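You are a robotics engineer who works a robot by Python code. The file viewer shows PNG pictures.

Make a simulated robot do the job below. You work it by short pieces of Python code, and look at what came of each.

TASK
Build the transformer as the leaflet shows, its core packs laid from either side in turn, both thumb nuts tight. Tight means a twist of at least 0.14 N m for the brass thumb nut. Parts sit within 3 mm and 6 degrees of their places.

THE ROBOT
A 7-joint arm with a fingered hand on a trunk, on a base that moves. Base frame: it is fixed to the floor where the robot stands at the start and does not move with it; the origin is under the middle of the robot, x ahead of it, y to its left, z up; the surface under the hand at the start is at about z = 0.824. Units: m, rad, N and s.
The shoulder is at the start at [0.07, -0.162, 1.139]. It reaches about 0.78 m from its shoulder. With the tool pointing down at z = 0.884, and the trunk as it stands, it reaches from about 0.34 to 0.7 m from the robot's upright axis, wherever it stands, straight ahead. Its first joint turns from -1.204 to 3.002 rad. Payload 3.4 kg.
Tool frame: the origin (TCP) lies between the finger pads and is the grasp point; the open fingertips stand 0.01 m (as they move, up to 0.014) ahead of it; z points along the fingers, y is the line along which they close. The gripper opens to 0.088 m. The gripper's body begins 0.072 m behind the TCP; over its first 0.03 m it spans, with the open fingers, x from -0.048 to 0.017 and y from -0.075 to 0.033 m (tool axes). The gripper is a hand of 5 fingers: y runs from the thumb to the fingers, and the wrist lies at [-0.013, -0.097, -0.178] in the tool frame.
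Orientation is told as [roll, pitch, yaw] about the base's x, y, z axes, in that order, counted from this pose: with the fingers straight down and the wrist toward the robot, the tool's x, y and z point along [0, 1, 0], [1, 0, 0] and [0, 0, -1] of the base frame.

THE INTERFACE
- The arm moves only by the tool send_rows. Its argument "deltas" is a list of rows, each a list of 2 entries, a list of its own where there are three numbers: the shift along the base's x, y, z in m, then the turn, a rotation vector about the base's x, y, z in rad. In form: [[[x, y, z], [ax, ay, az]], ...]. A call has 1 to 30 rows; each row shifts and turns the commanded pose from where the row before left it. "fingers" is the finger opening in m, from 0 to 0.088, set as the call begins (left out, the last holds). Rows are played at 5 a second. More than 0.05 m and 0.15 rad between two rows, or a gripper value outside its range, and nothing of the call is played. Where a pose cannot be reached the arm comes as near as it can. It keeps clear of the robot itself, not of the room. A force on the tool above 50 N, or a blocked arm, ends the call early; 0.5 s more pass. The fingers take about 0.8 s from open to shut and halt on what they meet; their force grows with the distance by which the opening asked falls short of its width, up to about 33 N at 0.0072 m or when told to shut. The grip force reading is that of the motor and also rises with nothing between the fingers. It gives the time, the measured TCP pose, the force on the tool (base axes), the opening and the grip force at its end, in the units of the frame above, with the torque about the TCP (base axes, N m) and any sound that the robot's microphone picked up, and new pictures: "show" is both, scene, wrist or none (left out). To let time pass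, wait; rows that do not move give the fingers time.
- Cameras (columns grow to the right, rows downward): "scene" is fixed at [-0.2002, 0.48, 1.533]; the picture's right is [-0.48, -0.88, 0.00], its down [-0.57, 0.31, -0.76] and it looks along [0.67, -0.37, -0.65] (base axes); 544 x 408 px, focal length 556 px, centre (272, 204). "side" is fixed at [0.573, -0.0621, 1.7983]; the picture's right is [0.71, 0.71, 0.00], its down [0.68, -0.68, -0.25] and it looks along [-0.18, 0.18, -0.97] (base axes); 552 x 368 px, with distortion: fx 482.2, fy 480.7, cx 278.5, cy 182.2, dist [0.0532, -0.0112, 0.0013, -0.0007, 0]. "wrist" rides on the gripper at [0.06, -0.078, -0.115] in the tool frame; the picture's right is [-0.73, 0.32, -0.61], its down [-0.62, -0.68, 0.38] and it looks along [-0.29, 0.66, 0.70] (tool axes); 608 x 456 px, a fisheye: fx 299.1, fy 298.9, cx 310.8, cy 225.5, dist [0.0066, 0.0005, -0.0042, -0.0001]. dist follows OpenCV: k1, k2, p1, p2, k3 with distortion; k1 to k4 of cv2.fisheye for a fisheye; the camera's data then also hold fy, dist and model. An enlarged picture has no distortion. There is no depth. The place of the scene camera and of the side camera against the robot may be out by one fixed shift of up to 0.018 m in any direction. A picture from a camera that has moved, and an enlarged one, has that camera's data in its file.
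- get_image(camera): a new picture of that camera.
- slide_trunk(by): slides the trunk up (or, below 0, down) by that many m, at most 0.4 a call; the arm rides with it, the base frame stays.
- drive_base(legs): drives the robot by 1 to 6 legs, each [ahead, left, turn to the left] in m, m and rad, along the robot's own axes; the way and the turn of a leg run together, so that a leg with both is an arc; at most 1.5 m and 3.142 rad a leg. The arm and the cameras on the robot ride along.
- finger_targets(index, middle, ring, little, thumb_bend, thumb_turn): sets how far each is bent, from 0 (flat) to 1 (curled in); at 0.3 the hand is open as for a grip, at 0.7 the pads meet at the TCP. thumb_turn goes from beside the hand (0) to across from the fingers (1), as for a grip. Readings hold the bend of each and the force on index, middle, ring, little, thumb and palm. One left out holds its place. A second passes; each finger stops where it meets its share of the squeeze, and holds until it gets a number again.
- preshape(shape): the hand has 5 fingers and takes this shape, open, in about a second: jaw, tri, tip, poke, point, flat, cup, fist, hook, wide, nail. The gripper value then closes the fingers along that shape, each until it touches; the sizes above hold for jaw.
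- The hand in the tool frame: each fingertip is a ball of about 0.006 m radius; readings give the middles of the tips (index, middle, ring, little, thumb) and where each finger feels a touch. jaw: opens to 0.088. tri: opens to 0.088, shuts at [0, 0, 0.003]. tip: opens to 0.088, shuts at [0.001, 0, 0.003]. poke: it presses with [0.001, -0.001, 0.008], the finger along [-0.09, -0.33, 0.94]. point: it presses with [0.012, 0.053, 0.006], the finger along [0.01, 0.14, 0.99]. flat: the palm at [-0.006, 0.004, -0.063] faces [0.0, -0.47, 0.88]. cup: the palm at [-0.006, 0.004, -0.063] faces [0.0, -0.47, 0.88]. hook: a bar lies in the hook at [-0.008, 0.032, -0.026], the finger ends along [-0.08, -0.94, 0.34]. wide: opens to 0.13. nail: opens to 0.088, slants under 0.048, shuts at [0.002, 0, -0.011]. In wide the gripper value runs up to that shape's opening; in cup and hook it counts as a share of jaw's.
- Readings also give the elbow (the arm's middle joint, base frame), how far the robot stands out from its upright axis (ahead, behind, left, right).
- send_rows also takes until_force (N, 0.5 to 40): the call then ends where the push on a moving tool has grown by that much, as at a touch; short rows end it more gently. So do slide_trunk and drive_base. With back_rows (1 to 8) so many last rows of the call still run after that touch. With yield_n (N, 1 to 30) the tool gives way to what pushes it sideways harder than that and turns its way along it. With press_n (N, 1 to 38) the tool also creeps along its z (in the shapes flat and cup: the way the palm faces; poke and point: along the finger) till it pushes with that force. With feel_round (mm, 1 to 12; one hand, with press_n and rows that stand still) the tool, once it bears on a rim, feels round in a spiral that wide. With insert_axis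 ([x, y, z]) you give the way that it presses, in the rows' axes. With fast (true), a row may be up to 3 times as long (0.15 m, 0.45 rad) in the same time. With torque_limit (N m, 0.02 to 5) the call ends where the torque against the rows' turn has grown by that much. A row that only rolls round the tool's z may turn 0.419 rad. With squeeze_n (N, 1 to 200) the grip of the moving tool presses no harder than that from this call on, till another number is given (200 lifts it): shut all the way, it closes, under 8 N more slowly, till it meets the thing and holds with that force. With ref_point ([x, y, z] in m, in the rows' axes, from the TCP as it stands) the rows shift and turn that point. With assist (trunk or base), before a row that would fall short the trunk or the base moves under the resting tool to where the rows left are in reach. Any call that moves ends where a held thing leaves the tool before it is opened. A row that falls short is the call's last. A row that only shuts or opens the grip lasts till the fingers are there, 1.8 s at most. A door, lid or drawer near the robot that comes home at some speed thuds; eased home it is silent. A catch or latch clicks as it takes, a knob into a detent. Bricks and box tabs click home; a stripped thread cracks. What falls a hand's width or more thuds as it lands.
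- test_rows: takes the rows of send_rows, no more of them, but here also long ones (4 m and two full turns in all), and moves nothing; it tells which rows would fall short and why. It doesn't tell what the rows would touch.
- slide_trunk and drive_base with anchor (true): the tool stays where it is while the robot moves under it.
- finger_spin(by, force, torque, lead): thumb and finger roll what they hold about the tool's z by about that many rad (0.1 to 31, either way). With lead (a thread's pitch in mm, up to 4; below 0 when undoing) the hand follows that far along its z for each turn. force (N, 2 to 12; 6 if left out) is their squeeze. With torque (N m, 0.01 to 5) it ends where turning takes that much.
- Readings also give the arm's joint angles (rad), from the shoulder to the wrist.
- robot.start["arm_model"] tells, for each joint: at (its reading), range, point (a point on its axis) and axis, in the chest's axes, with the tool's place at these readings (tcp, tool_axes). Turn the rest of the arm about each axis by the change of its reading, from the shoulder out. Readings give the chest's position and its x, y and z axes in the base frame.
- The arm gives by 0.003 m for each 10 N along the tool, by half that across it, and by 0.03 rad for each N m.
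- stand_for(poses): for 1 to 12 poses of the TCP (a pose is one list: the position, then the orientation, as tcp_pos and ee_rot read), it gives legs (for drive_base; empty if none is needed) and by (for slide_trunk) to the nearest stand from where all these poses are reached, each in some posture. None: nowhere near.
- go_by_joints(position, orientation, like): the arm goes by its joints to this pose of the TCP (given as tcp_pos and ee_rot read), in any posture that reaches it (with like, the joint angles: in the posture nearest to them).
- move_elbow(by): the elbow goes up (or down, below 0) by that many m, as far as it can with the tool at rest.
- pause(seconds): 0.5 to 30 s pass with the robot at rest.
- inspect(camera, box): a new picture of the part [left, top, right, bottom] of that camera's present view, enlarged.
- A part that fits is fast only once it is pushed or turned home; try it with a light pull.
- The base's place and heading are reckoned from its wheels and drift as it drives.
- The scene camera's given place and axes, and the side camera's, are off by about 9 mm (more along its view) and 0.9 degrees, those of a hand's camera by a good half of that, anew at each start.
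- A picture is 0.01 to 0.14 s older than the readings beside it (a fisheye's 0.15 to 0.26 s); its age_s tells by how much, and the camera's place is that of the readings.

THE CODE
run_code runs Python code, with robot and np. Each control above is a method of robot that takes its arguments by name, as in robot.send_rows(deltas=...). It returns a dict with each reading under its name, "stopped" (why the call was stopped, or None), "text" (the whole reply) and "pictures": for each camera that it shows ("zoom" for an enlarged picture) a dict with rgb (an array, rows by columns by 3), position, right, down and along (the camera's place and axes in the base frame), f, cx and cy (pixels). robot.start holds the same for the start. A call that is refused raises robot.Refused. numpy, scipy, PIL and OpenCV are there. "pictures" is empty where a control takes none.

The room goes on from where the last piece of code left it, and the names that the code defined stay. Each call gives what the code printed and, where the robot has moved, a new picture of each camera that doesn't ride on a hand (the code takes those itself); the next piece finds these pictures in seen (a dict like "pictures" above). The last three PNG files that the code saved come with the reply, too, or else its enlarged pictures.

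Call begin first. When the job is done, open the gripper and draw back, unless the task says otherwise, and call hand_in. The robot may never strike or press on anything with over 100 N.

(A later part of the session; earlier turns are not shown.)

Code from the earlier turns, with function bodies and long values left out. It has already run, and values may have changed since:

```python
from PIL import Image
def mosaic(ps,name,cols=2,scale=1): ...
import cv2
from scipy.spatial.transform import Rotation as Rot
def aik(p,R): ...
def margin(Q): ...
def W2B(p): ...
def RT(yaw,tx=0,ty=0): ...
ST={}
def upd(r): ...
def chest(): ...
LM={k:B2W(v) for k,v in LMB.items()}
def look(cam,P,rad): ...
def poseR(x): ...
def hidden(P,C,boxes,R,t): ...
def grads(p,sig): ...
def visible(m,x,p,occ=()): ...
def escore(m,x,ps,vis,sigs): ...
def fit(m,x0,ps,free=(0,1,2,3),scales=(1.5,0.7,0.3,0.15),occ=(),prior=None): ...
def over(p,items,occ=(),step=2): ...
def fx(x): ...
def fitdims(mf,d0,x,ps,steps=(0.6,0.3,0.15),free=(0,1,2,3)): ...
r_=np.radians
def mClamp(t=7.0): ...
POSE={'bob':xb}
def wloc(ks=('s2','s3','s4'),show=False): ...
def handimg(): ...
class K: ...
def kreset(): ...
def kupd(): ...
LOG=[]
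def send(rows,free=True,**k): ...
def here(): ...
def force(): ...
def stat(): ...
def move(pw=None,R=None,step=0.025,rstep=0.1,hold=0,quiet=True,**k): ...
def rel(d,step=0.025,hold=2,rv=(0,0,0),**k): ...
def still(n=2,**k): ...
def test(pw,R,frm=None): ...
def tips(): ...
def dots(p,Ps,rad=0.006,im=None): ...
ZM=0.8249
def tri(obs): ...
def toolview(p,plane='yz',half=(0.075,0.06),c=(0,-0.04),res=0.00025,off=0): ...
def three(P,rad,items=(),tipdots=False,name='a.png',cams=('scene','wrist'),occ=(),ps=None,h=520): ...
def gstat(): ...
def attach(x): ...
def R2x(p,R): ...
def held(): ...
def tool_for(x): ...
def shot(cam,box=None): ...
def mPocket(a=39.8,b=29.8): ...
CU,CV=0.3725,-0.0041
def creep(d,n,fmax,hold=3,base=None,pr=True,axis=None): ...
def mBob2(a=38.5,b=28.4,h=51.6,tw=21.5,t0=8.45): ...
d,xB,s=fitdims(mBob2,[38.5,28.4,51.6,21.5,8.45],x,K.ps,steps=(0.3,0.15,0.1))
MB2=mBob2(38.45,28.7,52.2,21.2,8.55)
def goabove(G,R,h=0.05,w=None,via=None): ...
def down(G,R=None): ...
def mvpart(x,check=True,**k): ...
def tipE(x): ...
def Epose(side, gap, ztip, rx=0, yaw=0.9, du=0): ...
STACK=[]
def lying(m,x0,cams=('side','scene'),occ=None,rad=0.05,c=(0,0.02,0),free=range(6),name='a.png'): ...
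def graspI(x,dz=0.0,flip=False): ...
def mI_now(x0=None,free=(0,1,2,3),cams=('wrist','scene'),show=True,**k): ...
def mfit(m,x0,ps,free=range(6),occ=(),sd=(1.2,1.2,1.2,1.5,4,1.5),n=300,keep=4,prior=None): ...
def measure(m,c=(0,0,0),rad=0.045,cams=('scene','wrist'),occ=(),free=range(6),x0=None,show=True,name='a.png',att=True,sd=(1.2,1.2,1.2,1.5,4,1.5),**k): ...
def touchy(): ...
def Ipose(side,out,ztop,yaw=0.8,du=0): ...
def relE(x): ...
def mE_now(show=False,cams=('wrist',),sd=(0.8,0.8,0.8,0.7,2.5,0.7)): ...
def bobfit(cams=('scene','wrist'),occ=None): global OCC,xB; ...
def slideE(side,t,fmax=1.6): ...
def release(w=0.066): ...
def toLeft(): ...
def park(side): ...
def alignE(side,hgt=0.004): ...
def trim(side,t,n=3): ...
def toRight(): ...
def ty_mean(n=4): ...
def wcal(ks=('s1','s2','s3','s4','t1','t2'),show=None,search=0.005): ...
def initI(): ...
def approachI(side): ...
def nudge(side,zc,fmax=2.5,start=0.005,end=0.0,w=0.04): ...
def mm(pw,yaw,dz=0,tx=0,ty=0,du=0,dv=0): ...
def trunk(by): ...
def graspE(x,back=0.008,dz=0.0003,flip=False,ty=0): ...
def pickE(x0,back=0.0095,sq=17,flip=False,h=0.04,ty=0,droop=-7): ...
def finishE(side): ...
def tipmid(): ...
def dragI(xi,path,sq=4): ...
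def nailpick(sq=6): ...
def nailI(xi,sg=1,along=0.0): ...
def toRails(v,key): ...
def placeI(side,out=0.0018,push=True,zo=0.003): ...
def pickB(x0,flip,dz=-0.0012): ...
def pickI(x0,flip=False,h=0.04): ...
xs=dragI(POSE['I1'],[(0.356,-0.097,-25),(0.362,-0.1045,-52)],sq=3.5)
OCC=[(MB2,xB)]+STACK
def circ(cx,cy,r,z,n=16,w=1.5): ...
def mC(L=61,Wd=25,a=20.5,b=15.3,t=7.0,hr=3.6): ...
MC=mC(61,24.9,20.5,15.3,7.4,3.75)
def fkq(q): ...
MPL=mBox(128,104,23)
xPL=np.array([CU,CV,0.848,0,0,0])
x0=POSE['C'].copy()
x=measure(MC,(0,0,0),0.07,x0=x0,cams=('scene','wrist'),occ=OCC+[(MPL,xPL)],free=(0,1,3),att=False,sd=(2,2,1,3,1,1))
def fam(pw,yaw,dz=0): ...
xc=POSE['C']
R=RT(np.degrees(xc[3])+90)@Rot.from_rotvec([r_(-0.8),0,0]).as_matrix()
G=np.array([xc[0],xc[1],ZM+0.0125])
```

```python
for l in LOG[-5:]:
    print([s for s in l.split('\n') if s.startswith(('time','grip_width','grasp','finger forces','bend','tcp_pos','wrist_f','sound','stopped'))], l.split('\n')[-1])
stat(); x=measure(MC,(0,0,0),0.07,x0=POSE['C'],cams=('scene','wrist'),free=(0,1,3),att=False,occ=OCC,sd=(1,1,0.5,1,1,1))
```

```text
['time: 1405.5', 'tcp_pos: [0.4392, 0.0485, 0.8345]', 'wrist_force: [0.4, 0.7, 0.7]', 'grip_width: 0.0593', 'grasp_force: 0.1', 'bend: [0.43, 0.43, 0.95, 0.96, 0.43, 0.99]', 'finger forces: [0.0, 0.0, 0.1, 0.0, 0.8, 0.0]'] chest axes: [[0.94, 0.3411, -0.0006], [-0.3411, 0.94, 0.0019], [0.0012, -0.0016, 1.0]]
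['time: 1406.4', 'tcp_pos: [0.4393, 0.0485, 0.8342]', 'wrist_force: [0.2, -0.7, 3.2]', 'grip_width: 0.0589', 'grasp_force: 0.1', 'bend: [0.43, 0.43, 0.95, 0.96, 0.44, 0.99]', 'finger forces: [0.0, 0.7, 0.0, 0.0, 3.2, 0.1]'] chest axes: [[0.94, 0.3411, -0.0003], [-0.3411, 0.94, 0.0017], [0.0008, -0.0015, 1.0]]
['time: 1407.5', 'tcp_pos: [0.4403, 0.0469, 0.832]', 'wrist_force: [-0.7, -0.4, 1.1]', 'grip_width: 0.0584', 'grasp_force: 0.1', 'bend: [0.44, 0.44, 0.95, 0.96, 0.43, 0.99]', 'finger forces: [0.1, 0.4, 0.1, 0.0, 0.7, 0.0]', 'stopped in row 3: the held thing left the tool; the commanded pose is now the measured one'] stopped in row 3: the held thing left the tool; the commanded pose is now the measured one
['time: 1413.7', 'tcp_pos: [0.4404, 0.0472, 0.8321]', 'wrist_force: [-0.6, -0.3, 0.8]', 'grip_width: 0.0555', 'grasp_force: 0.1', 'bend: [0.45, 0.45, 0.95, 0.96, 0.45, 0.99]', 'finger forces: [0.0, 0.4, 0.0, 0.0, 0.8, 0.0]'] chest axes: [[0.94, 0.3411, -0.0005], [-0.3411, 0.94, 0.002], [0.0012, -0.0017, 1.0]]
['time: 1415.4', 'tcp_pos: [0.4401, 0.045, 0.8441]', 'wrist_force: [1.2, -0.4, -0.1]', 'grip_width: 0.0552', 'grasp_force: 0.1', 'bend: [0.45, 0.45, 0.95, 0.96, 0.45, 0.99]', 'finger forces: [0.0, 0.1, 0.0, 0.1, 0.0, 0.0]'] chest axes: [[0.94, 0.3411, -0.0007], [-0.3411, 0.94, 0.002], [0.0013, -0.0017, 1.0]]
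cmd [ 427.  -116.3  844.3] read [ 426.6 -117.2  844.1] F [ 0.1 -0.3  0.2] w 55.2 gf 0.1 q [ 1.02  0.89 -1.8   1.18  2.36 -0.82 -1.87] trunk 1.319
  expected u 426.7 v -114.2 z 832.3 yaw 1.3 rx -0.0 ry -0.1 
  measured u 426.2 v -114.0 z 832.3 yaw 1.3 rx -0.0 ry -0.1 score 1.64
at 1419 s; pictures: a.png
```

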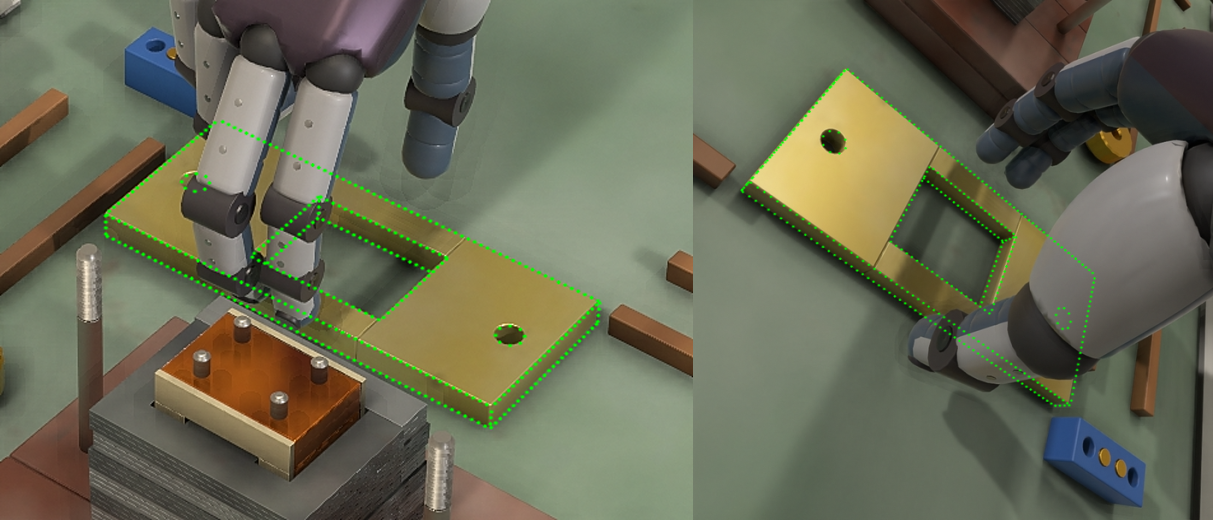

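```python
still(4,fingers=0.056); xc=POSE['C']; G=np.array([xc[0],xc[1],ZM+0.0110]); move(G+[0,0,0.003],R,step=0.003,hold=3); move(G,step=0.001,hold=3,quiet=False)
for i in range(8):
    if max(ST['finger forces'])>0.35: break
    rel((0,0,-0.0004),hold=3,free=False); print(here()[2],ST['finger forces'],force().round(1))
gstat()
if min(max(ST['finger forces'][:2]),ST['finger forces'][4])>0.25: rel((0,0,0.0003),hold=3,free=False); gstat()
still(6,fingers=0.0,squeeze_n=12); gstat(); stat()
```

```text
cmd [ 426.9 -114.2  836.3] read [ 427.5 -114.4  837.3] F [ 0.3 -0.3  0.2] w 55.2 gf 0.1 q [ 1.    0.87 -1.79  1.15  2.37 -0.82 -1.89] trunk 1.319
0.8358612304063682 [0.1, 0.0, 0.0, 0.0, 0.0, 0.1] [-0.   0.2 -0. ]
0.8354612304063682 [0.0, 0.0, 0.0, 0.1, 0.1, 0.0] [-0.4  0.  -0. ]
0.8350612304063683 [0.1, 0.0, 0.1, 0.0, 0.0, 0.0] [ 0.1 -0.2 -0.1]
0.8346612304063683 [0.1, 0.0, 0.1, 0.0, 0.0, 0.0] [ 0.  -0.2  0.2]
0.8342612304063683 [0.1, 0.0, 0.0, 0.0, 0.0, 0.0] [-0.5  0.   0.3]
0.8338612304063684 [0.0, 0.1, 0.0, 0.1, 0.0, 0.0] [-0.2  0.   0.3]
0.8334612304063684 [0.1, 0.1, 0.1, 0.0, 1.0, 0.0] [-0.1  0.2  0.5]
w 55.4 gf 0.1 ff [0.1, 0.1, 0.1, 0.0, 1.0, 0.0] tips [[6.5, 33.4, 3.9], [0.1, -33.7, 3.2]] touch [None, None, None, None, [0.0022, -0.0376, 0.0088]] F [-0.13  0.22  0.47]
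w 44.3 gf 12.1 ff [5.3, 5.4, 0.1, 0.0, 13.5, 0.0] tips [[7.5, 28.4, 2.5], [-0.3, -29.6, 3.2]] touch [[0.0068, 0.0237, 0.0033], [-0.0069, 0.0246, 0.0028], None, None, [0.0013, -0.0273, 0.0045]] F [ 0.13 -0.14  1.15]
cmd [ 426.9 -114.2  833.7] read [ 427.  -114.   834.4] F [ 0.1 -0.1  1.2] w 44.3 gf 12.1 q [ 0.99  0.87 -1.78  1.14  2.37 -0.82 -1.89] trunk 1.319
at 1433 s; pictures: scene, side
```

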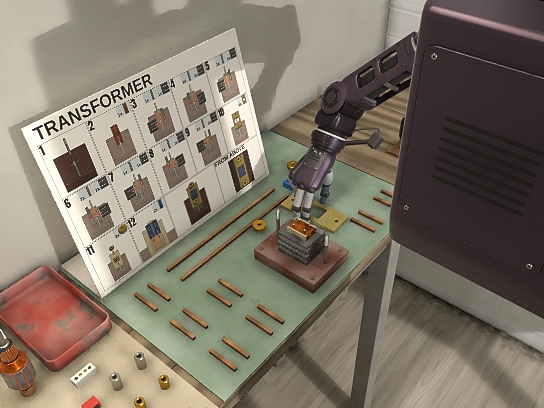

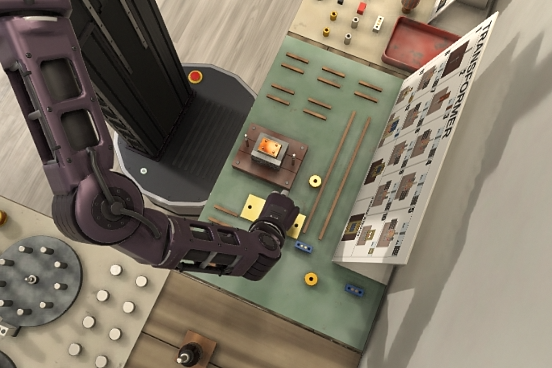

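```python
attach(POSE['C']); rel((0,0,-0.001),hold=2,free=False); gstat()
rel((0,0,0.0135),step=0.0025,hold=3); gstat()
assert 0.042<ST['grip_width']<0.05 and force()[2]<-2
xs=held(); xs[:2]=[0.3358,-0.1550]; xs[3]=0; mvpart(xs,step=0.008,hold=2); gstat()
assert ST['grip_width']>0.042 and force()[2]<-2
creep((0,0,-0.001),9,2.6,hold=2); gstat(); release(0.062)
x0=np.array([0.3358,-0.155,0.8387,0,0,0]); x=measure(MC,(0,0,0),0.07,x0=x0,cams=('scene','wrist'),free=(0,1,2,3),att=False,sd=(1,1,0.5,1,1,1))
```

```text
w 44.3 gf 12.4 ff [5.4, 5.5, 0.0, 0.0, 13.5, 0.0] tips [[7.5, 28.4, 2.5], [-0.3, -29.6, 3.2]] touch [[0.0068, 0.0236, 0.0036], [-0.0071, 0.0235, 0.0029], None, None, [0.001, -0.0273, 0.0039]] F [ 0.   -0.82  1.61]
w 44.2 gf 11.7 ff [5.4, 5.7, 0.1, 0.0, 11.2, 0.0] tips [[7.5, 28.4, 2.5], [-0.3, -29.6, 3.2]] touch [[0.0073, 0.0243, 0.0028], [-0.0074, 0.024, 0.0035], None, None, [-0.0004, -0.0259, 0.0029]] F [-0.04  0.07 -3.13]
w 44.2 gf 11.8 ff [5.6, 5.7, 0.0, 0.0, 11.2, 0.0] tips [[7.5, 28.4, 2.5], [-0.3, -29.6, 3.2]] touch [[0.0068, 0.0238, 0.003], [-0.007, 0.0244, 0.0029], None, None, [-0.0003, -0.0254, 0.0036]] F [-0.39 -0.34 -3.12]
    [ 336.1 -154.9  845.2] dF [0.6 0.2 0.7] ff [5.5, 11.2]
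    [ 336.1 -154.9  844.2] dF [0.6 0.  0.5] ff [5.6, 11.2]
    [ 336.1 -154.9  843.2] dF [0.5 0.1 0.3] ff [5.6, 11.3]
    [ 336.1 -154.9  842.2] dF [0.4 0.3 0.4] ff [5.5, 11.5]
    [ 336.1 -154.9  841.2] dF [0.5 0.1 0.6] ff [5.2, 11.4]
    [ 336.1 -154.9  840.2] dF [ 0.3 -0.4  3.1] ff [5.1, 11.8]
w 43.6 gf 11.8 ff [5.1, 6.1, 0.0, 0.0, 11.8, 0.1] tips [[7.7, 28.1, 2.7], [-0.3, -29.4, 2.8]] touch [[0.0087, 0.0237, 0.003], [-0.0079, 0.0239, 0.0037], None, None, [-0.0001, -0.0261, 0.0029]] F [-0.12 -0.79 -0.05]
w 63.5 gf 0.2 ff [0.0, 0.1, 0.0, 0.1, 0.0, 0.0] tips [[6.8, 36.7, 3.0], [-0.3, -38.1, 3.1]] touch None F [-0.01  0.09  0.43]
  expected u 335.8 v -155.0 z 838.7 yaw 0.0 rx 0.0 ry 0.0 
  measured u 335.4 v -155.4 z 839.1 yaw 0.1 rx 0.0 ry 0.0 score 1.7
at 1446 s; pictures: scene, side, a.png
```

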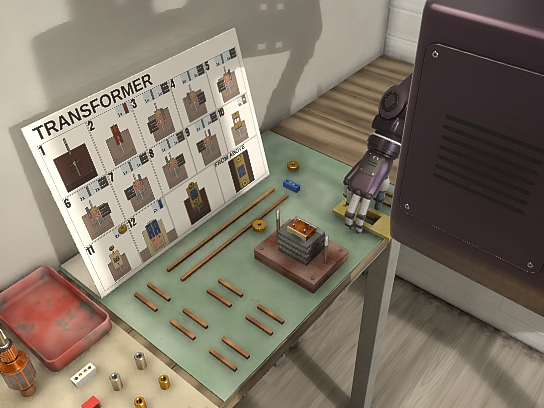

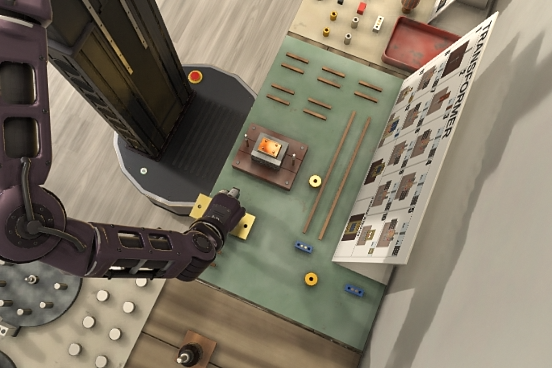

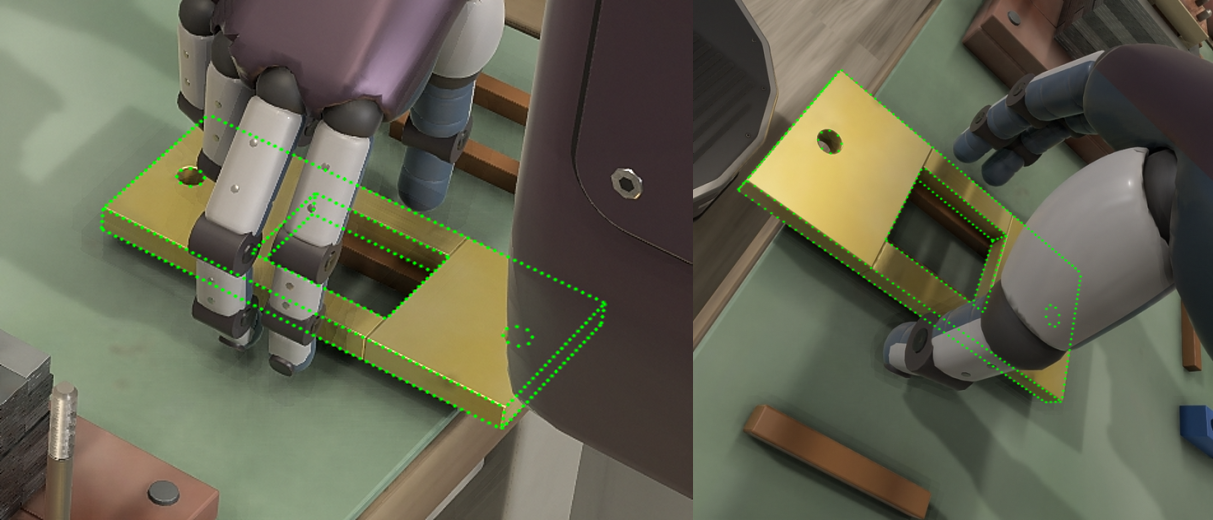

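```python
POSE['C']=x.copy(); POSE['C'][2]=0.8389
G=np.array([x[0],x[1],0.8374]); move(G,RT(90+np.degrees(x[3])),step=0.001,hold=3,quiet=False)
still(3,fingers=0.056); still(6,fingers=0.0,squeeze_n=15)
if ST['stopped']: still(4,fingers=0.0,squeeze_n=15)
gstat(); attach(POSE['C']); rel((0,0,0.008),step=0.002,hold=4); gstat()
w0=look('wrist',held()[:3],0.065)
for k in range(3):
    rel((0,0.006,0.004),step=0.01,hold=0); rel((0,-0.006,-0.004),step=0.01,hold=8); gstat()
w1=look('wrist',held()[:3],0.065)
g=lambda p:cv2.cvtColor(p['rgb'],cv2.COLOR_RGB2GRAY)
Image.fromarray(np.dstack([g(w0),g(w1),g(w1)])).save('b.png')
x=measure(MC,(0,0,0),0.07,cams=('wrist',),sd=(0.7,0.7,0.7,0.7,1,1),att=False)
```

```text
cmd [ 335.2 -155.4  837.6] read [ 333.7 -155.8  838.8] F [-0.4  0.2  0.2] w 63.5 gf 0.1 q [ 0.89  1.15 -1.79  1.46  2.33 -0.68 -1.94] trunk 1.32
w 41.7 gf 15.5 ff [7.6, 7.1, 0.0, 0.0, 14.3, 0.1] tips [[8.1, 28.3, 2.8], [0.7, -28.8, 2.4]] touch [[0.0081, 0.0239, 0.0034], [-0.0074, 0.0238, 0.0028], None, None, [0.0001, -0.0259, 0.0039]] F [0.04 0.51 0.12]
w 42.0 gf 14.6 ff [7.1, 7.1, 0.0, 0.0, 14.2, 0.0] tips [[8.1, 28.3, 2.8], [0.3, -29.7, 3.1]] touch [[0.0078, 0.0245, 0.0031], [-0.0069, 0.0233, 0.0034], None, None, [-0.0003, -0.0261, 0.0034]] F [ 0.33  0.04 -2.84]
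w 42.0 gf 15.9 ff [7.8, 7.3, 0.0, 0.0, 15.0, 0.0] tips [[8.1, 28.3, 2.8], [0.4, -29.4, 3.1]] touch [[0.0073, 0.0239, 0.0034], [-0.0066, 0.0248, 0.0033], None, None, [0.0001, -0.0261, 0.0032]] F [ 0.03  0.14 -3.  ]
w 42.0 gf 15.2 ff [7.7, 7.3, 0.0, 0.0, 15.0, 0.1] tips [[8.1, 28.3, 2.8], [0.4, -29.4, 3.1]] touch [[0.0077, 0.0239, 0.0032], [-0.0083, 0.0244, 0.0032], None, None, [-0.0001, -0.0266, 0.0026]] F [ 0.14  0.09 -2.7 ]
w 42.0 gf 14.8 ff [7.7, 7.3, 0.0, 0.0, 15.0, 0.1] tips [[8.1, 28.3, 2.8], [0.4, -29.4, 3.1]] touch [[0.0077, 0.0244, 0.0034], [-0.0078, 0.0236, 0.0026], None, None, [0.0003, -0.0266, 0.0035]] F [ 0.12 -0.29 -2.93]
  expected u 335.4 v -155.2 z 847.0 yaw 0.1 rx 0.0 ry 0.0 
  measured u 335.9 v -155.3 z 845.7 yaw 0.2 rx -0.3 ry -0.6 score 1.75
at 1461 s; pictures: scene, side, b.png, a.png
```

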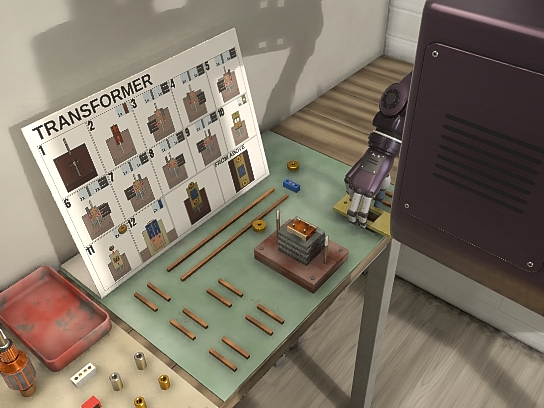

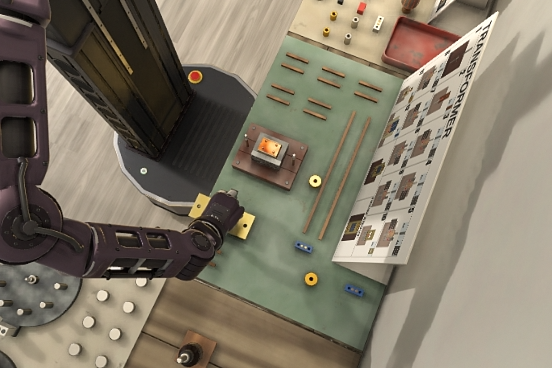

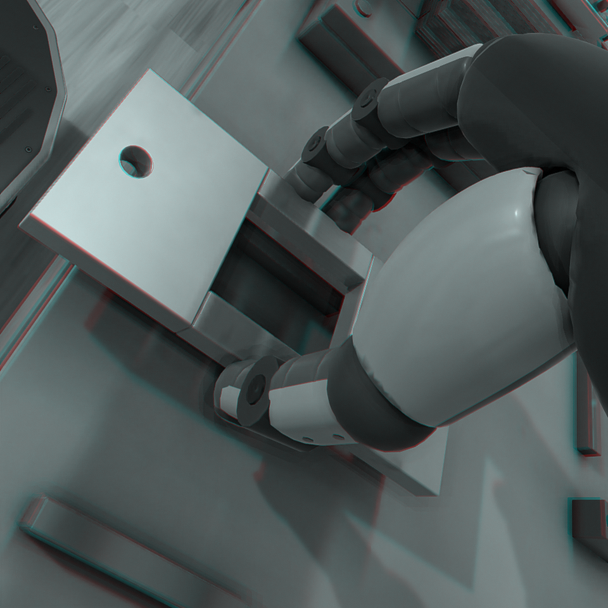

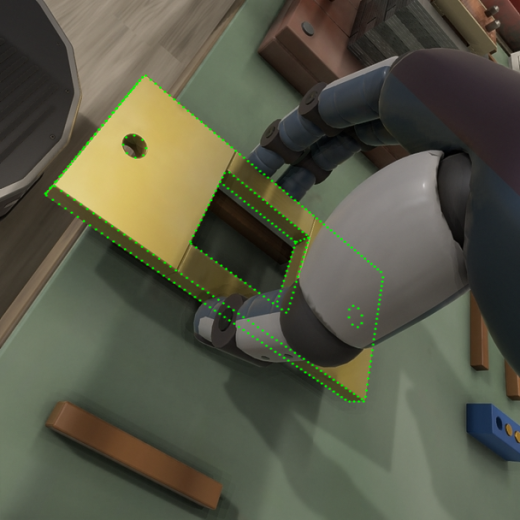

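```python
def shiftC(a,b,box=(20,60,260,330)):
    l,t,r_2,bt=box; A_=g(a).astype(np.float32); B_=g(b).astype(np.float32)
    out=[]
    for (cx,cy) in [(136,161),(150,75),(30,215),(190,322),(435,485)]:
        h=16; s,_=cv2.phaseCorrelate(cv2.Laplacian(cv2.GaussianBlur(A_,(0,0),1.2),cv2.CV_32F)[cy-h:cy+h,cx-h:cx+h],cv2.Laplacian(cv2.GaussianBlur(B_,(0,0),1.2),cv2.CV_32F)[cy-h:cy+h,cx-h:cx+h]); out.append(np.round(s,2).tolist())
    return out
print(shiftC(w0,w1))
for k in range(4):
    rel((0,0.006,0.004),step=0.01,hold=0); rel((0,-0.006,-0.004),step=0.01,hold=8)
gstat(); w2=look('wrist',held()[:3],0.065); print(shiftC(w1,w2), w1['f'],w2['f'])
Image.fromarray(np.dstack([g(w1),g(w2),g(w2)])).save('b.png')
```

```text
[[1.61, -0.49], [2.02, -0.36], [2.05, -1.98], [1.18, -1.25], [0.44, 0.74]]
w 41.8 gf 15.2 ff [7.8, 7.3, 0.0, 0.0, 15.2, 0.0] tips [[6.8, 28.0, 3.5], [0.5, -28.6, 3.4]] touch [[0.0067, 0.024, 0.0032], [-0.0079, 0.023, 0.0033], None, None, [0.0005, -0.0263, 0.0027]] F [-0.14 -0.02 -2.92]
[[4.39, -2.54], [-0.47, -7.72], [48.14, 27.19], [0.68, -2.32], [-7.89, 0.13]] 593.5 593.5
at 1471 s; pictures: scene, side, b.png
```

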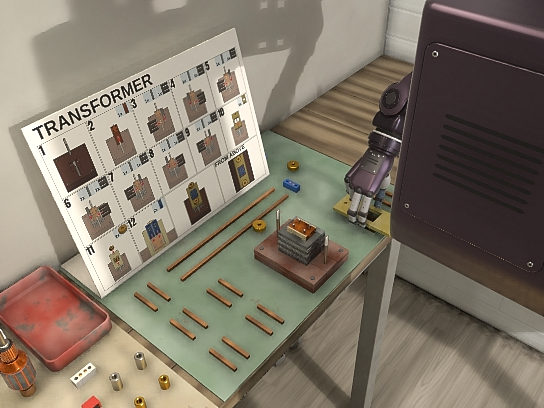

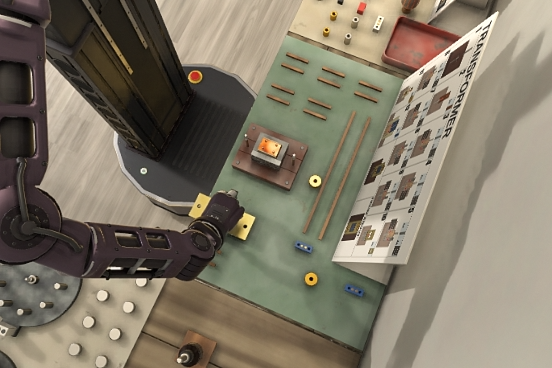

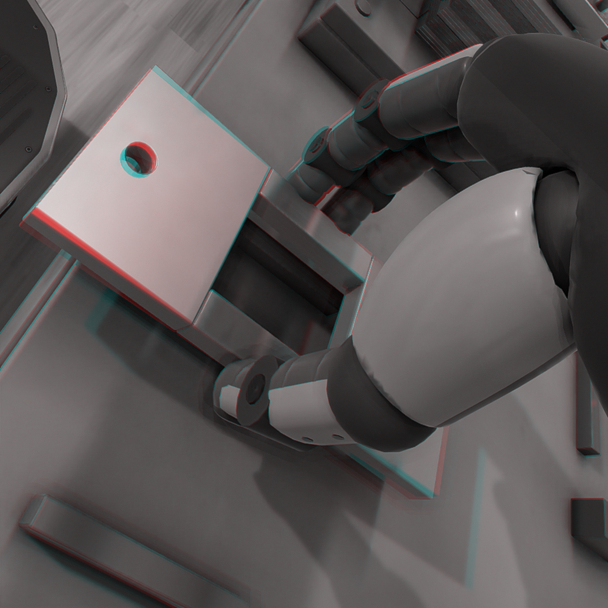

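```python
x0=held()
for p in (w0,w1,w2):
    x,s=mfit(MC,x0,[p],free=range(6),sd=(0.7,0.7,0.7,1,1,1)); T=np.c_[p['right'],p['down'],p['along']]
    print(fx(x),round(s,2),'cam',(p['position']*1e3).round(1),'rel',((x[:3]-p['position'])*1e3).round(2))
three(None,0,[(MC,x)],ps=[w2])
```

```text
u 335.7 v -155.7 z 845.6 yaw 0.6 rx -0.1 ry -0.5 1.7 cam [ 272.4 -234.9  960.5] rel [  63.32   79.2  -114.94]
u 335.9 v -155.3 z 845.7 yaw 0.2 rx -0.2 ry -0.6 1.73 cam [ 272.4 -234.6  960.6] rel [  63.54   79.28 -114.89]
u 335.8 v -155.8 z 845.6 yaw -0.5 rx -0.5 ry 1.1 1.67 cam [ 272.1 -235.   960.6] rel [  63.7    79.23 -115.02]
at 1471 s; pictures: a.png
```

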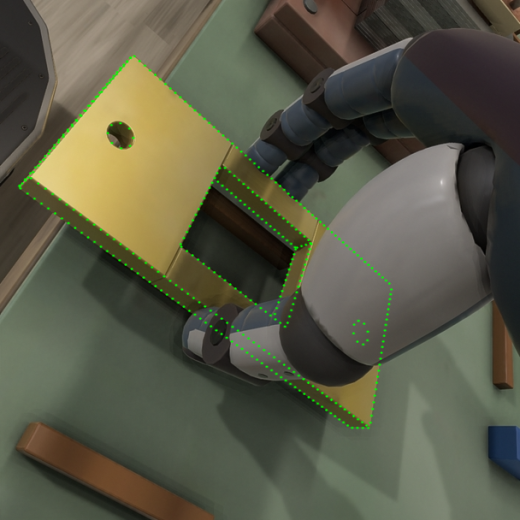

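```python
attach(x); mvpart([CU,-0.12,0.858,0],step=0.008); mvpart([CU,-0.115,0.931,0],step=0.009,hold=1); gstat()
assert 0.040<ST['grip_width']<0.045 and force()[2]<-2
mvpart([0.3726,-0.004,0.931,0],step=0.009,hold=3); gstat()
_occ=OCC; OCC=OCC+[(MC,held())]; wcal(); OCC=_occ
x=measure(MC,(0,0,0),0.07,cams=('wrist','scene'),sd=(0.7,0.7,0.7,1,1,1.5)); print(K.hp)
```

```text
w 40.8 gf 15.0 ff [7.6, 6.5, 0.0, 0.0, 14.2, 0.0] tips [[7.9, 26.5, 2.8], [0.6, -29.8, 3.6]] touch [[0.0079, 0.0241, 0.0026], [-0.0071, 0.0235, 0.0042], None, None, [0.0001, -0.0261, 0.0026]] F [-0.45 -0.04 -3.  ]
w 41.5 gf 14.8 ff [7.7, 6.5, 0.0, 0.0, 14.3, 0.0] tips [[7.9, 26.5, 2.8], [0.6, -29.8, 3.6]] touch [[0.008, 0.024, 0.0031], [-0.0071, 0.0243, 0.0038], None, None, [0.0007, -0.0263, 0.0035]] F [-0.07 -0.17 -2.96]
  wcal ['s2', 's4'] res [0.13 0.16] true-cmd [-0.4  0.8  0.4] [ 0.02  0.05 -0.21]
  expected u 372.6 v -4.0 z 931.1 yaw 0.0 rx -0.0 ry 0.0 
  measured u 371.7 v -3.6 z 931.6 yaw 0.5 rx 0.2 ry 0.6 score 1.65
[-0.      0.0003 -0.0004]
at 1479 s; pictures: scene, side, a.png
```

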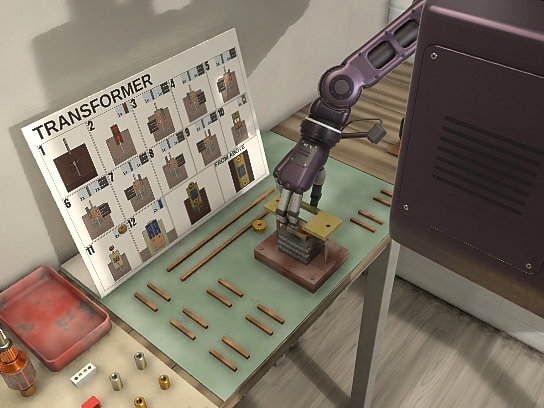

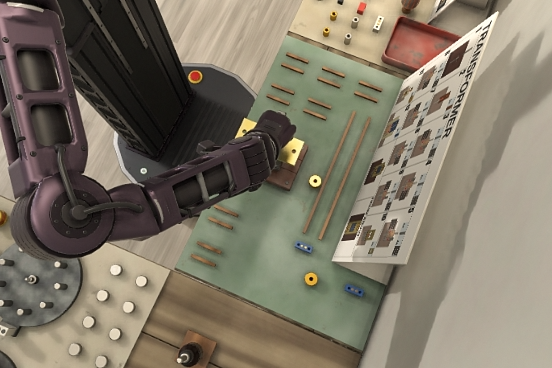

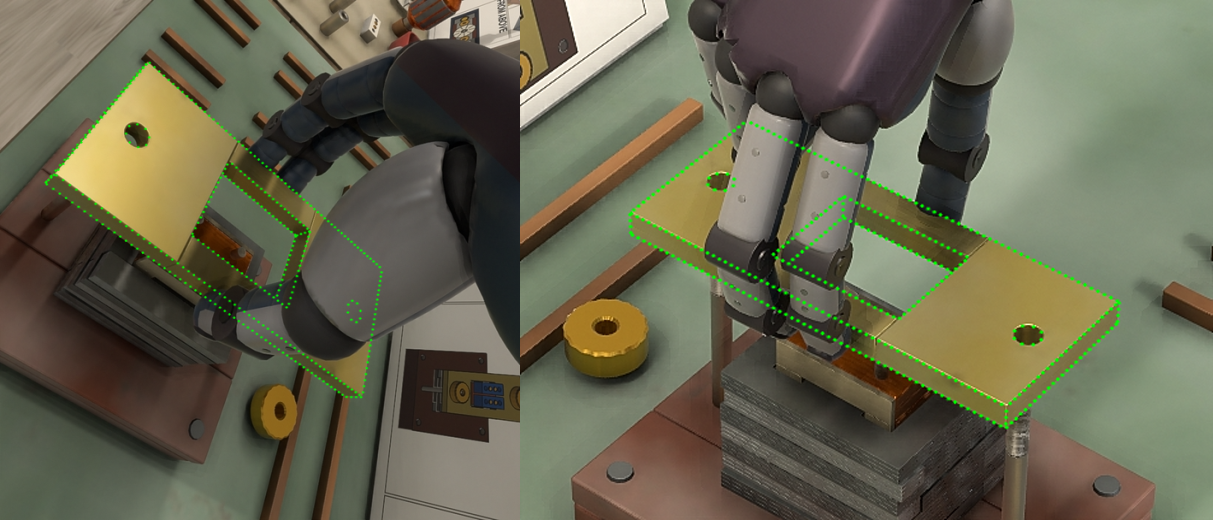

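```python
def mCnow(show=False,cams=('wrist','scene','side')):
    global OCC
    _occ=OCC; OCC=OCC+[(MC,held())]; wcal(); OCC=_occ
    x=measure(MC,(0,0,0),0.07,cams=cams,sd=(0.6,0.6,0.6,0.7,1,1.2),show=show)
    print('  holes err',[((x[:3]+poseR(x)@[s*0.05,0,-0.0074]-LM[k])*1e3).round(1).tolist() for s,k in((1,'t1'),(-1,'t2'))]); return x
def holes(x,name='b.png'):
    ps=[look(c,x[:3]+poseR(x)@[s*0.05,0,0],0.014) for c,s in (('side',1),('side',-1),('scene',-1),('wrist',-1))]; three(None,0,[(MC,x)],ps=ps,name=name)
mvpart([0.3726,-0.004,0.9212,0],step=0.003,hold=3); x=mCnow(True); holes(x); gstat()
```

```text
wcal ['s2', 's4'] res [0.06 0.03] true-cmd [0.4 0.5 0.6] [ 0.01 -0.04  0.06]
  expected u 372.6 v -4.0 z 921.2 yaw 0.0 rx -0.0 ry -0.0 
  measured u 373.3 v -3.9 z 921.2 yaw 0.6 rx -0.3 ry -0.2 score 1.6
  holes err [[0.5, 0.6, 2.7], [0.7, -0.5, 2.5]]
w 41.6 gf 15.2 ff [7.7, 6.9, 0.0, 0.0, 14.6, 0.1] tips [[7.9, 26.5, 2.8], [0.6, -29.8, 3.6]] touch [[0.0075, 0.0239, 0.0031], [-0.0064, 0.0231, 0.0035], None, None, [0.0002, -0.026, 0.0036]] F [ 0.08 -0.11 -3.02]
at 1480 s; pictures: scene, side, a.png, b.png
```

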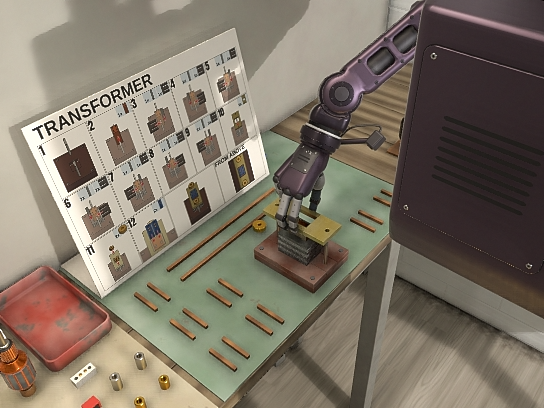

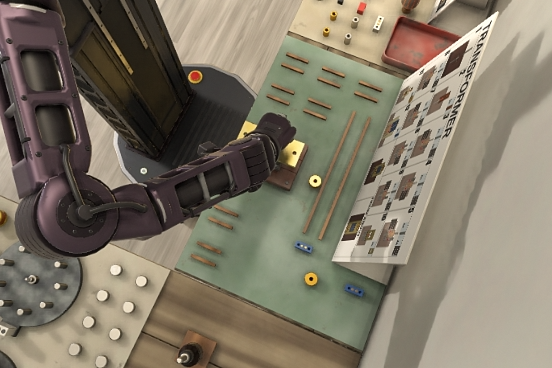

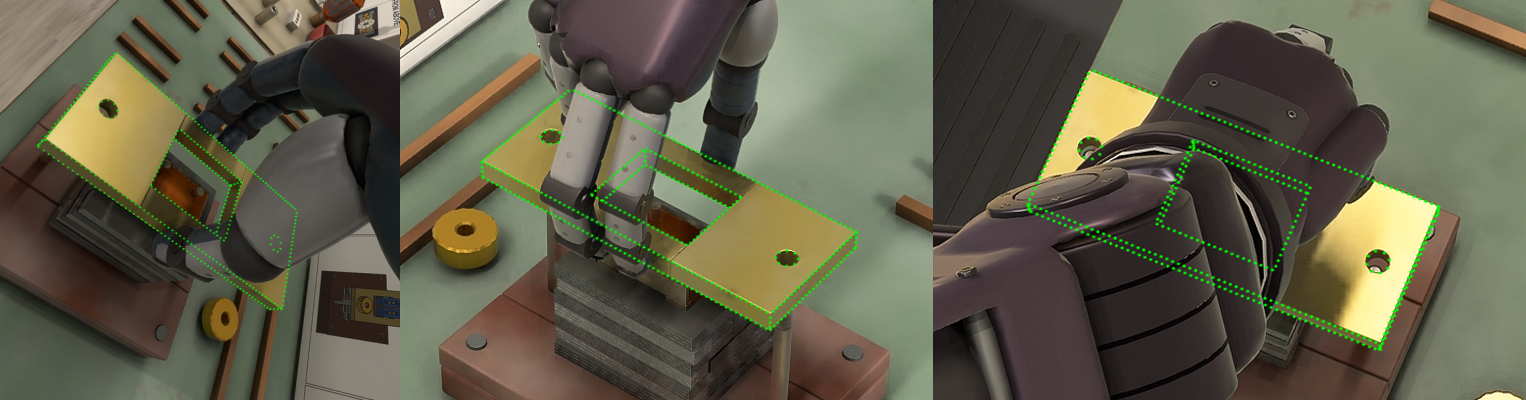

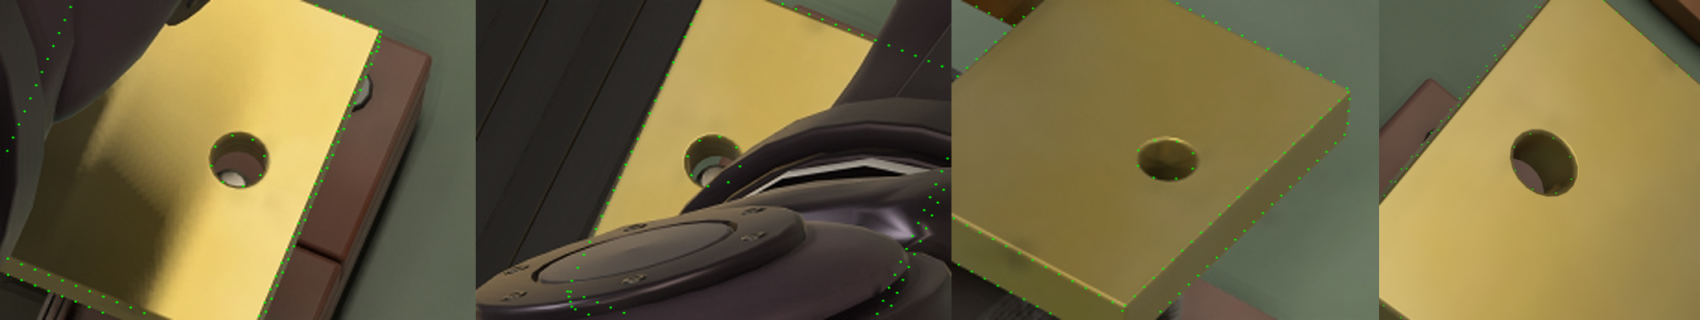

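```python
mvpart([0.3726,-0.004,0.9205,0],step=0.002,hold=3); F0=force()
hit=creep((0,0,-0.0015),7,2.0,hold=2,base=F0); print(hit,fx(held())); x=mCnow(True); gstat()
```

```text
[371.9  -4.4 918.6] dF [ 0.2 -0.  -0.4] ff [7.8, 14.6]
    [371.9  -4.4 917.1] dF [ 0.3  0.1 -0.4] ff [7.6, 14.7]
    [371.9  -4.4 915.6] dF [ 0.6 -0.2  0. ] ff [7.7, 14.7]
    [371.9  -4.4 914.1] dF [ 0.4 -0.4  0.1] ff [7.6, 14.7]
    [371.9  -4.4 912.6] dF [ 0.9 -0.  -0.6] ff [7.7, 14.7]
    [371.9  -4.4 911.1] dF [0.4 0.  0.2] ff [7.6, 14.6]
    [371.9  -4.4 909.6] dF [ 0.3 -0.1  0.1] ff [7.6, 14.7]
False u 372.6 v -4.0 z 910.0 yaw 0.0 rx -0.0 ry 0.0
  wcal ['s2', 's4', 't2'] res [0.09 0.15 0.05] true-cmd [ 0.2  0.7 -0. ] [ 0.04  0.04 -0.16]
  expected u 372.6 v -4.0 z 910.0 yaw 0.0 rx -0.0 ry 0.0 
  measured u 372.8 v -3.9 z 909.4 yaw -0.1 rx 0.0 ry 0.1 score 1.65
  holes err [[0.1, -0.0, -9.3], [0.3, 0.1, -9.1]]
w 41.2 gf 15.2 ff [7.6, 6.9, 0.0, 0.0, 14.7, 0.0] tips [[7.9, 26.5, 2.8], [0.6, -29.8, 3.6]] touch [[0.009, 0.024, 0.003], [-0.0069, 0.0243, 0.0041], None, None, [0.0005, -0.0258, 0.0025]] F [-0.12 -0.11 -2.53]
at 1486 s; pictures: scene, side, a.png
```

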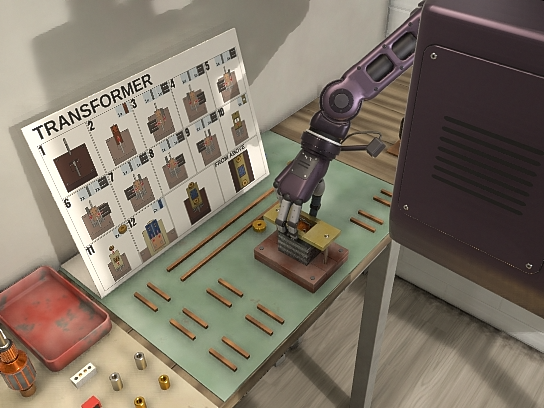

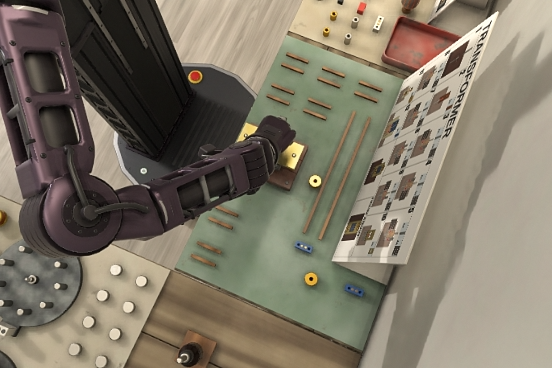

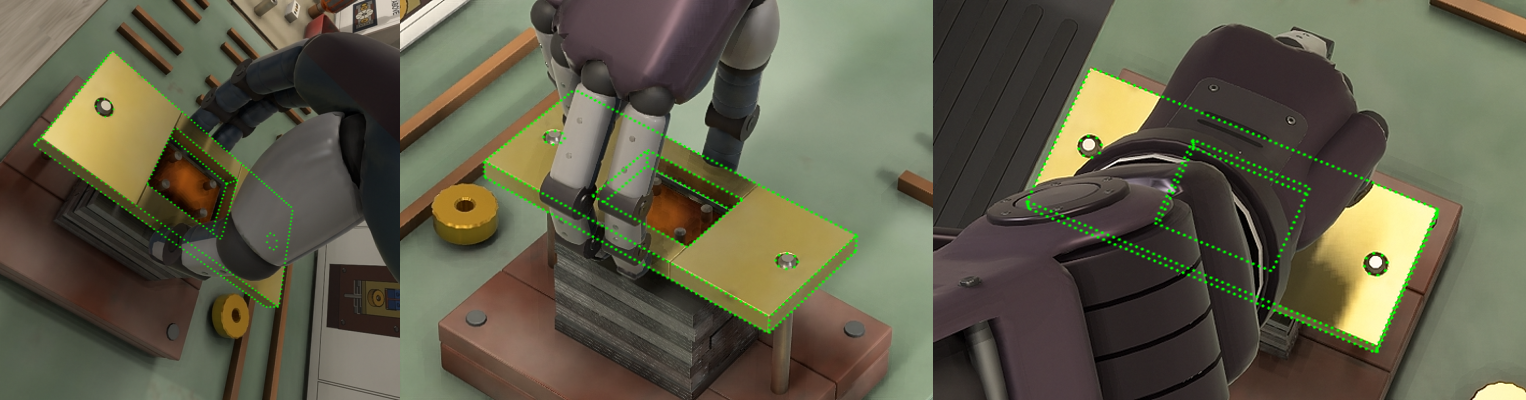

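```python
hit=creep((0,0,-0.0015),6,2.0,hold=2,base=F0); print(hit,fx(held()))
if not hit: hit=creep((0,0,-0.0007),6,2.2,hold=2,base=F0)
print(hit,fx(held())); x=mCnow(True); gstat()
```

```text
[371.9  -4.4 908.1] dF [ 0.6 -0.1 -0.2] ff [7.6, 14.8]
    [371.9  -4.4 906.6] dF [-0.1 -0.2 -0.1] ff [8.2, 14.9]
    [371.9  -4.4 905.1] dF [ 0.2 -0.9  0.4] ff [7.8, 14.9]
    [371.9  -4.4 903.6] dF [ 0.1 -0.   0.1] ff [7.8, 14.8]
    [371.9  -4.4 902.1] dF [ 0.4  0.1 -0.5] ff [7.8, 14.8]
    [371.9  -4.4 900.6] dF [ 0.6  0.3 -0.5] ff [7.8, 14.8]
False u 372.8 v -3.9 z 900.4 yaw -0.1 rx 0.0 ry 0.1
    [371.9  -4.4 899.9] dF [-0.1 -0.2 -0.1] ff [7.8, 14.7]
    [371.9  -4.4 899.2] dF [ 0.7  0.1 -0.2] ff [7.7, 15.0]
    [371.9  -4.4 898.5] dF [ 0.1 -0.1 -0.5] ff [7.6, 15.1]
    [371.9  -4.4 897.8] dF [-0.6  0.3 -0.3] ff [7.6, 15.0]
    [371.9  -4.4 897.1] dF [ 0.6 -0.5 -0. ] ff [7.6, 15.0]
    [371.9  -4.4 896.4] dF [0.2 0.1 2.6] ff [7.9, 15.1]
True u 372.8 v -3.9 z 896.2 yaw -0.1 rx 0.0 ry 0.1
  wcal ['s2', 's4', 't2'] res [0.12 0.14 0.02] true-cmd [0.3 1.1 1.4] [-0.01 -0.   -0.16]
  expected u 372.8 v -3.9 z 896.2 yaw -0.1 rx 0.0 ry 0.1 
  measured u 372.8 v -3.6 z 898.1 yaw 0.0 rx -0.4 ry -0.2 score 1.55
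  holes err [[0.1, 0.4, -20.4], [0.3, 0.3, -20.6]]
w 41.1 gf 15.1 ff [7.9, 7.4, 0.0, 0.0, 15.1, 0.0] tips [[8.1, 28.8, 3.5], [0.1, -29.2, 2.6]] touch [[0.0078, 0.023, 0.0036], [-0.0079, 0.0236, 0.0037], None, None, [-0.0001, -0.0255, 0.0038]] F [-0.22  0.09 -0.01]
at 1495 s; pictures: scene, side, a.png
```

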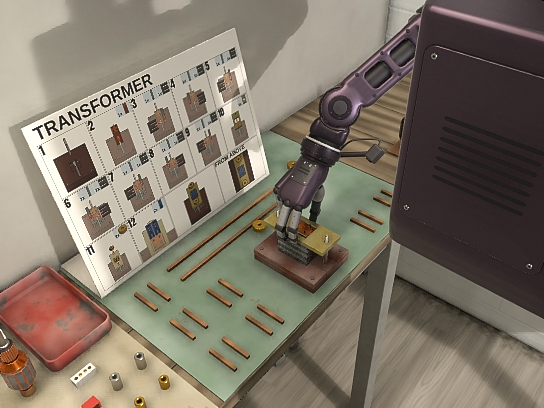

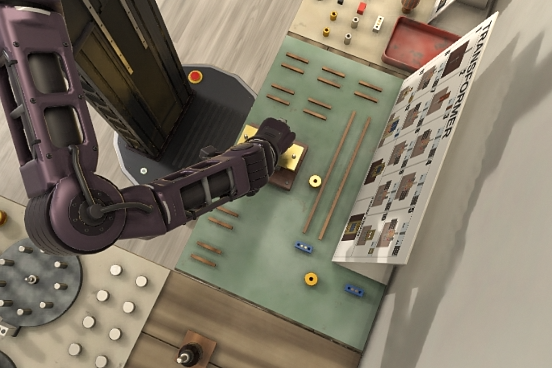

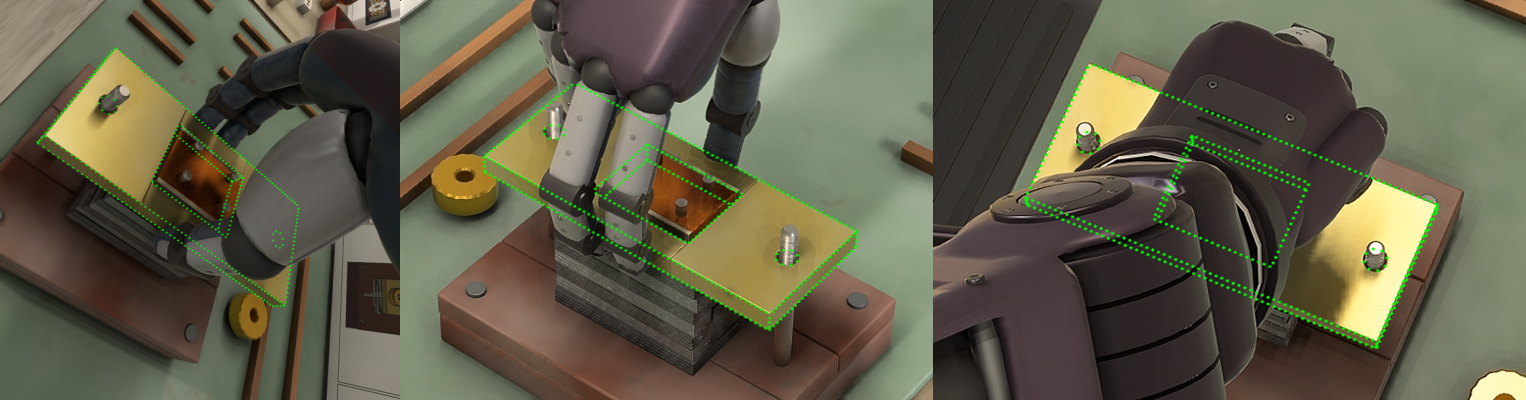

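```python
release(0.064); rel((0,0,0.07),step=0.012,hold=0); move((0.40,0.08,0.97),RT(80)); move((0.42,0.10,0.98),RT(40),hold=3,quiet=False)
xC=measure(MC,(0,0,0),0.07,x0=[0.3727,-0.004,0.8978,0,0,0],cams=('side','scene'),att=False,sd=(0.5,0.5,0.5,0.5,0.5,0.5))
OCC=[(MB2,xB),(MC,xC)]+STACK
move((0.45,-0.02,0.98),RT(20)); move((0.43,-0.13,0.95),RT(10),hold=3,quiet=False); wcal()
ps=[look(c,np.array([CU,CV,0.88]),0.06) for c in ('side','scene','wrist')]; mosaic(ps,'b.png',3)
```

```text
w 66.4 gf 0.0 ff [0.1, 0.0, 0.0, 0.0, 0.0, 0.1] tips [[7.4, 37.8, 4.0], [0.6, -39.4, 3.0]] touch None F [ 0.   -0.05 -0.18]
cmd [419.9  99.9 980. ] read [419.4  99.1 980. ] F [ 0.4 -0.1 -0. ] w 66.4 gf 0.1 q [ 1.12  0.75 -1.66  2.15  0.58 -0.98  0.92] trunk 1.315
  expected u 372.7 v -4.0 z 897.8 yaw 0.0 rx 0.0 ry 0.0 
  measured u 372.5 v -4.3 z 898.3 yaw -0.3 rx -0.7 ry -0.0 score 2.04
cmd [ 430.  -129.9  949.9] read [ 429.6 -128.6  949.3] F [ 0.2 -0.  -0.1] w 66.4 gf 0.0 q [ 0.96  1.27 -1.6   2.05  0.47 -0.7   1.09] trunk 1.32
  wcal ['s2', 's4', 't1'] res [0.11 0.12 0.1 ] true-cmd [-1.6  1.  -0.1] [ 0.02  0.03 -0.04]
at 1507 s; pictures: scene, side, a.png, b.png
```

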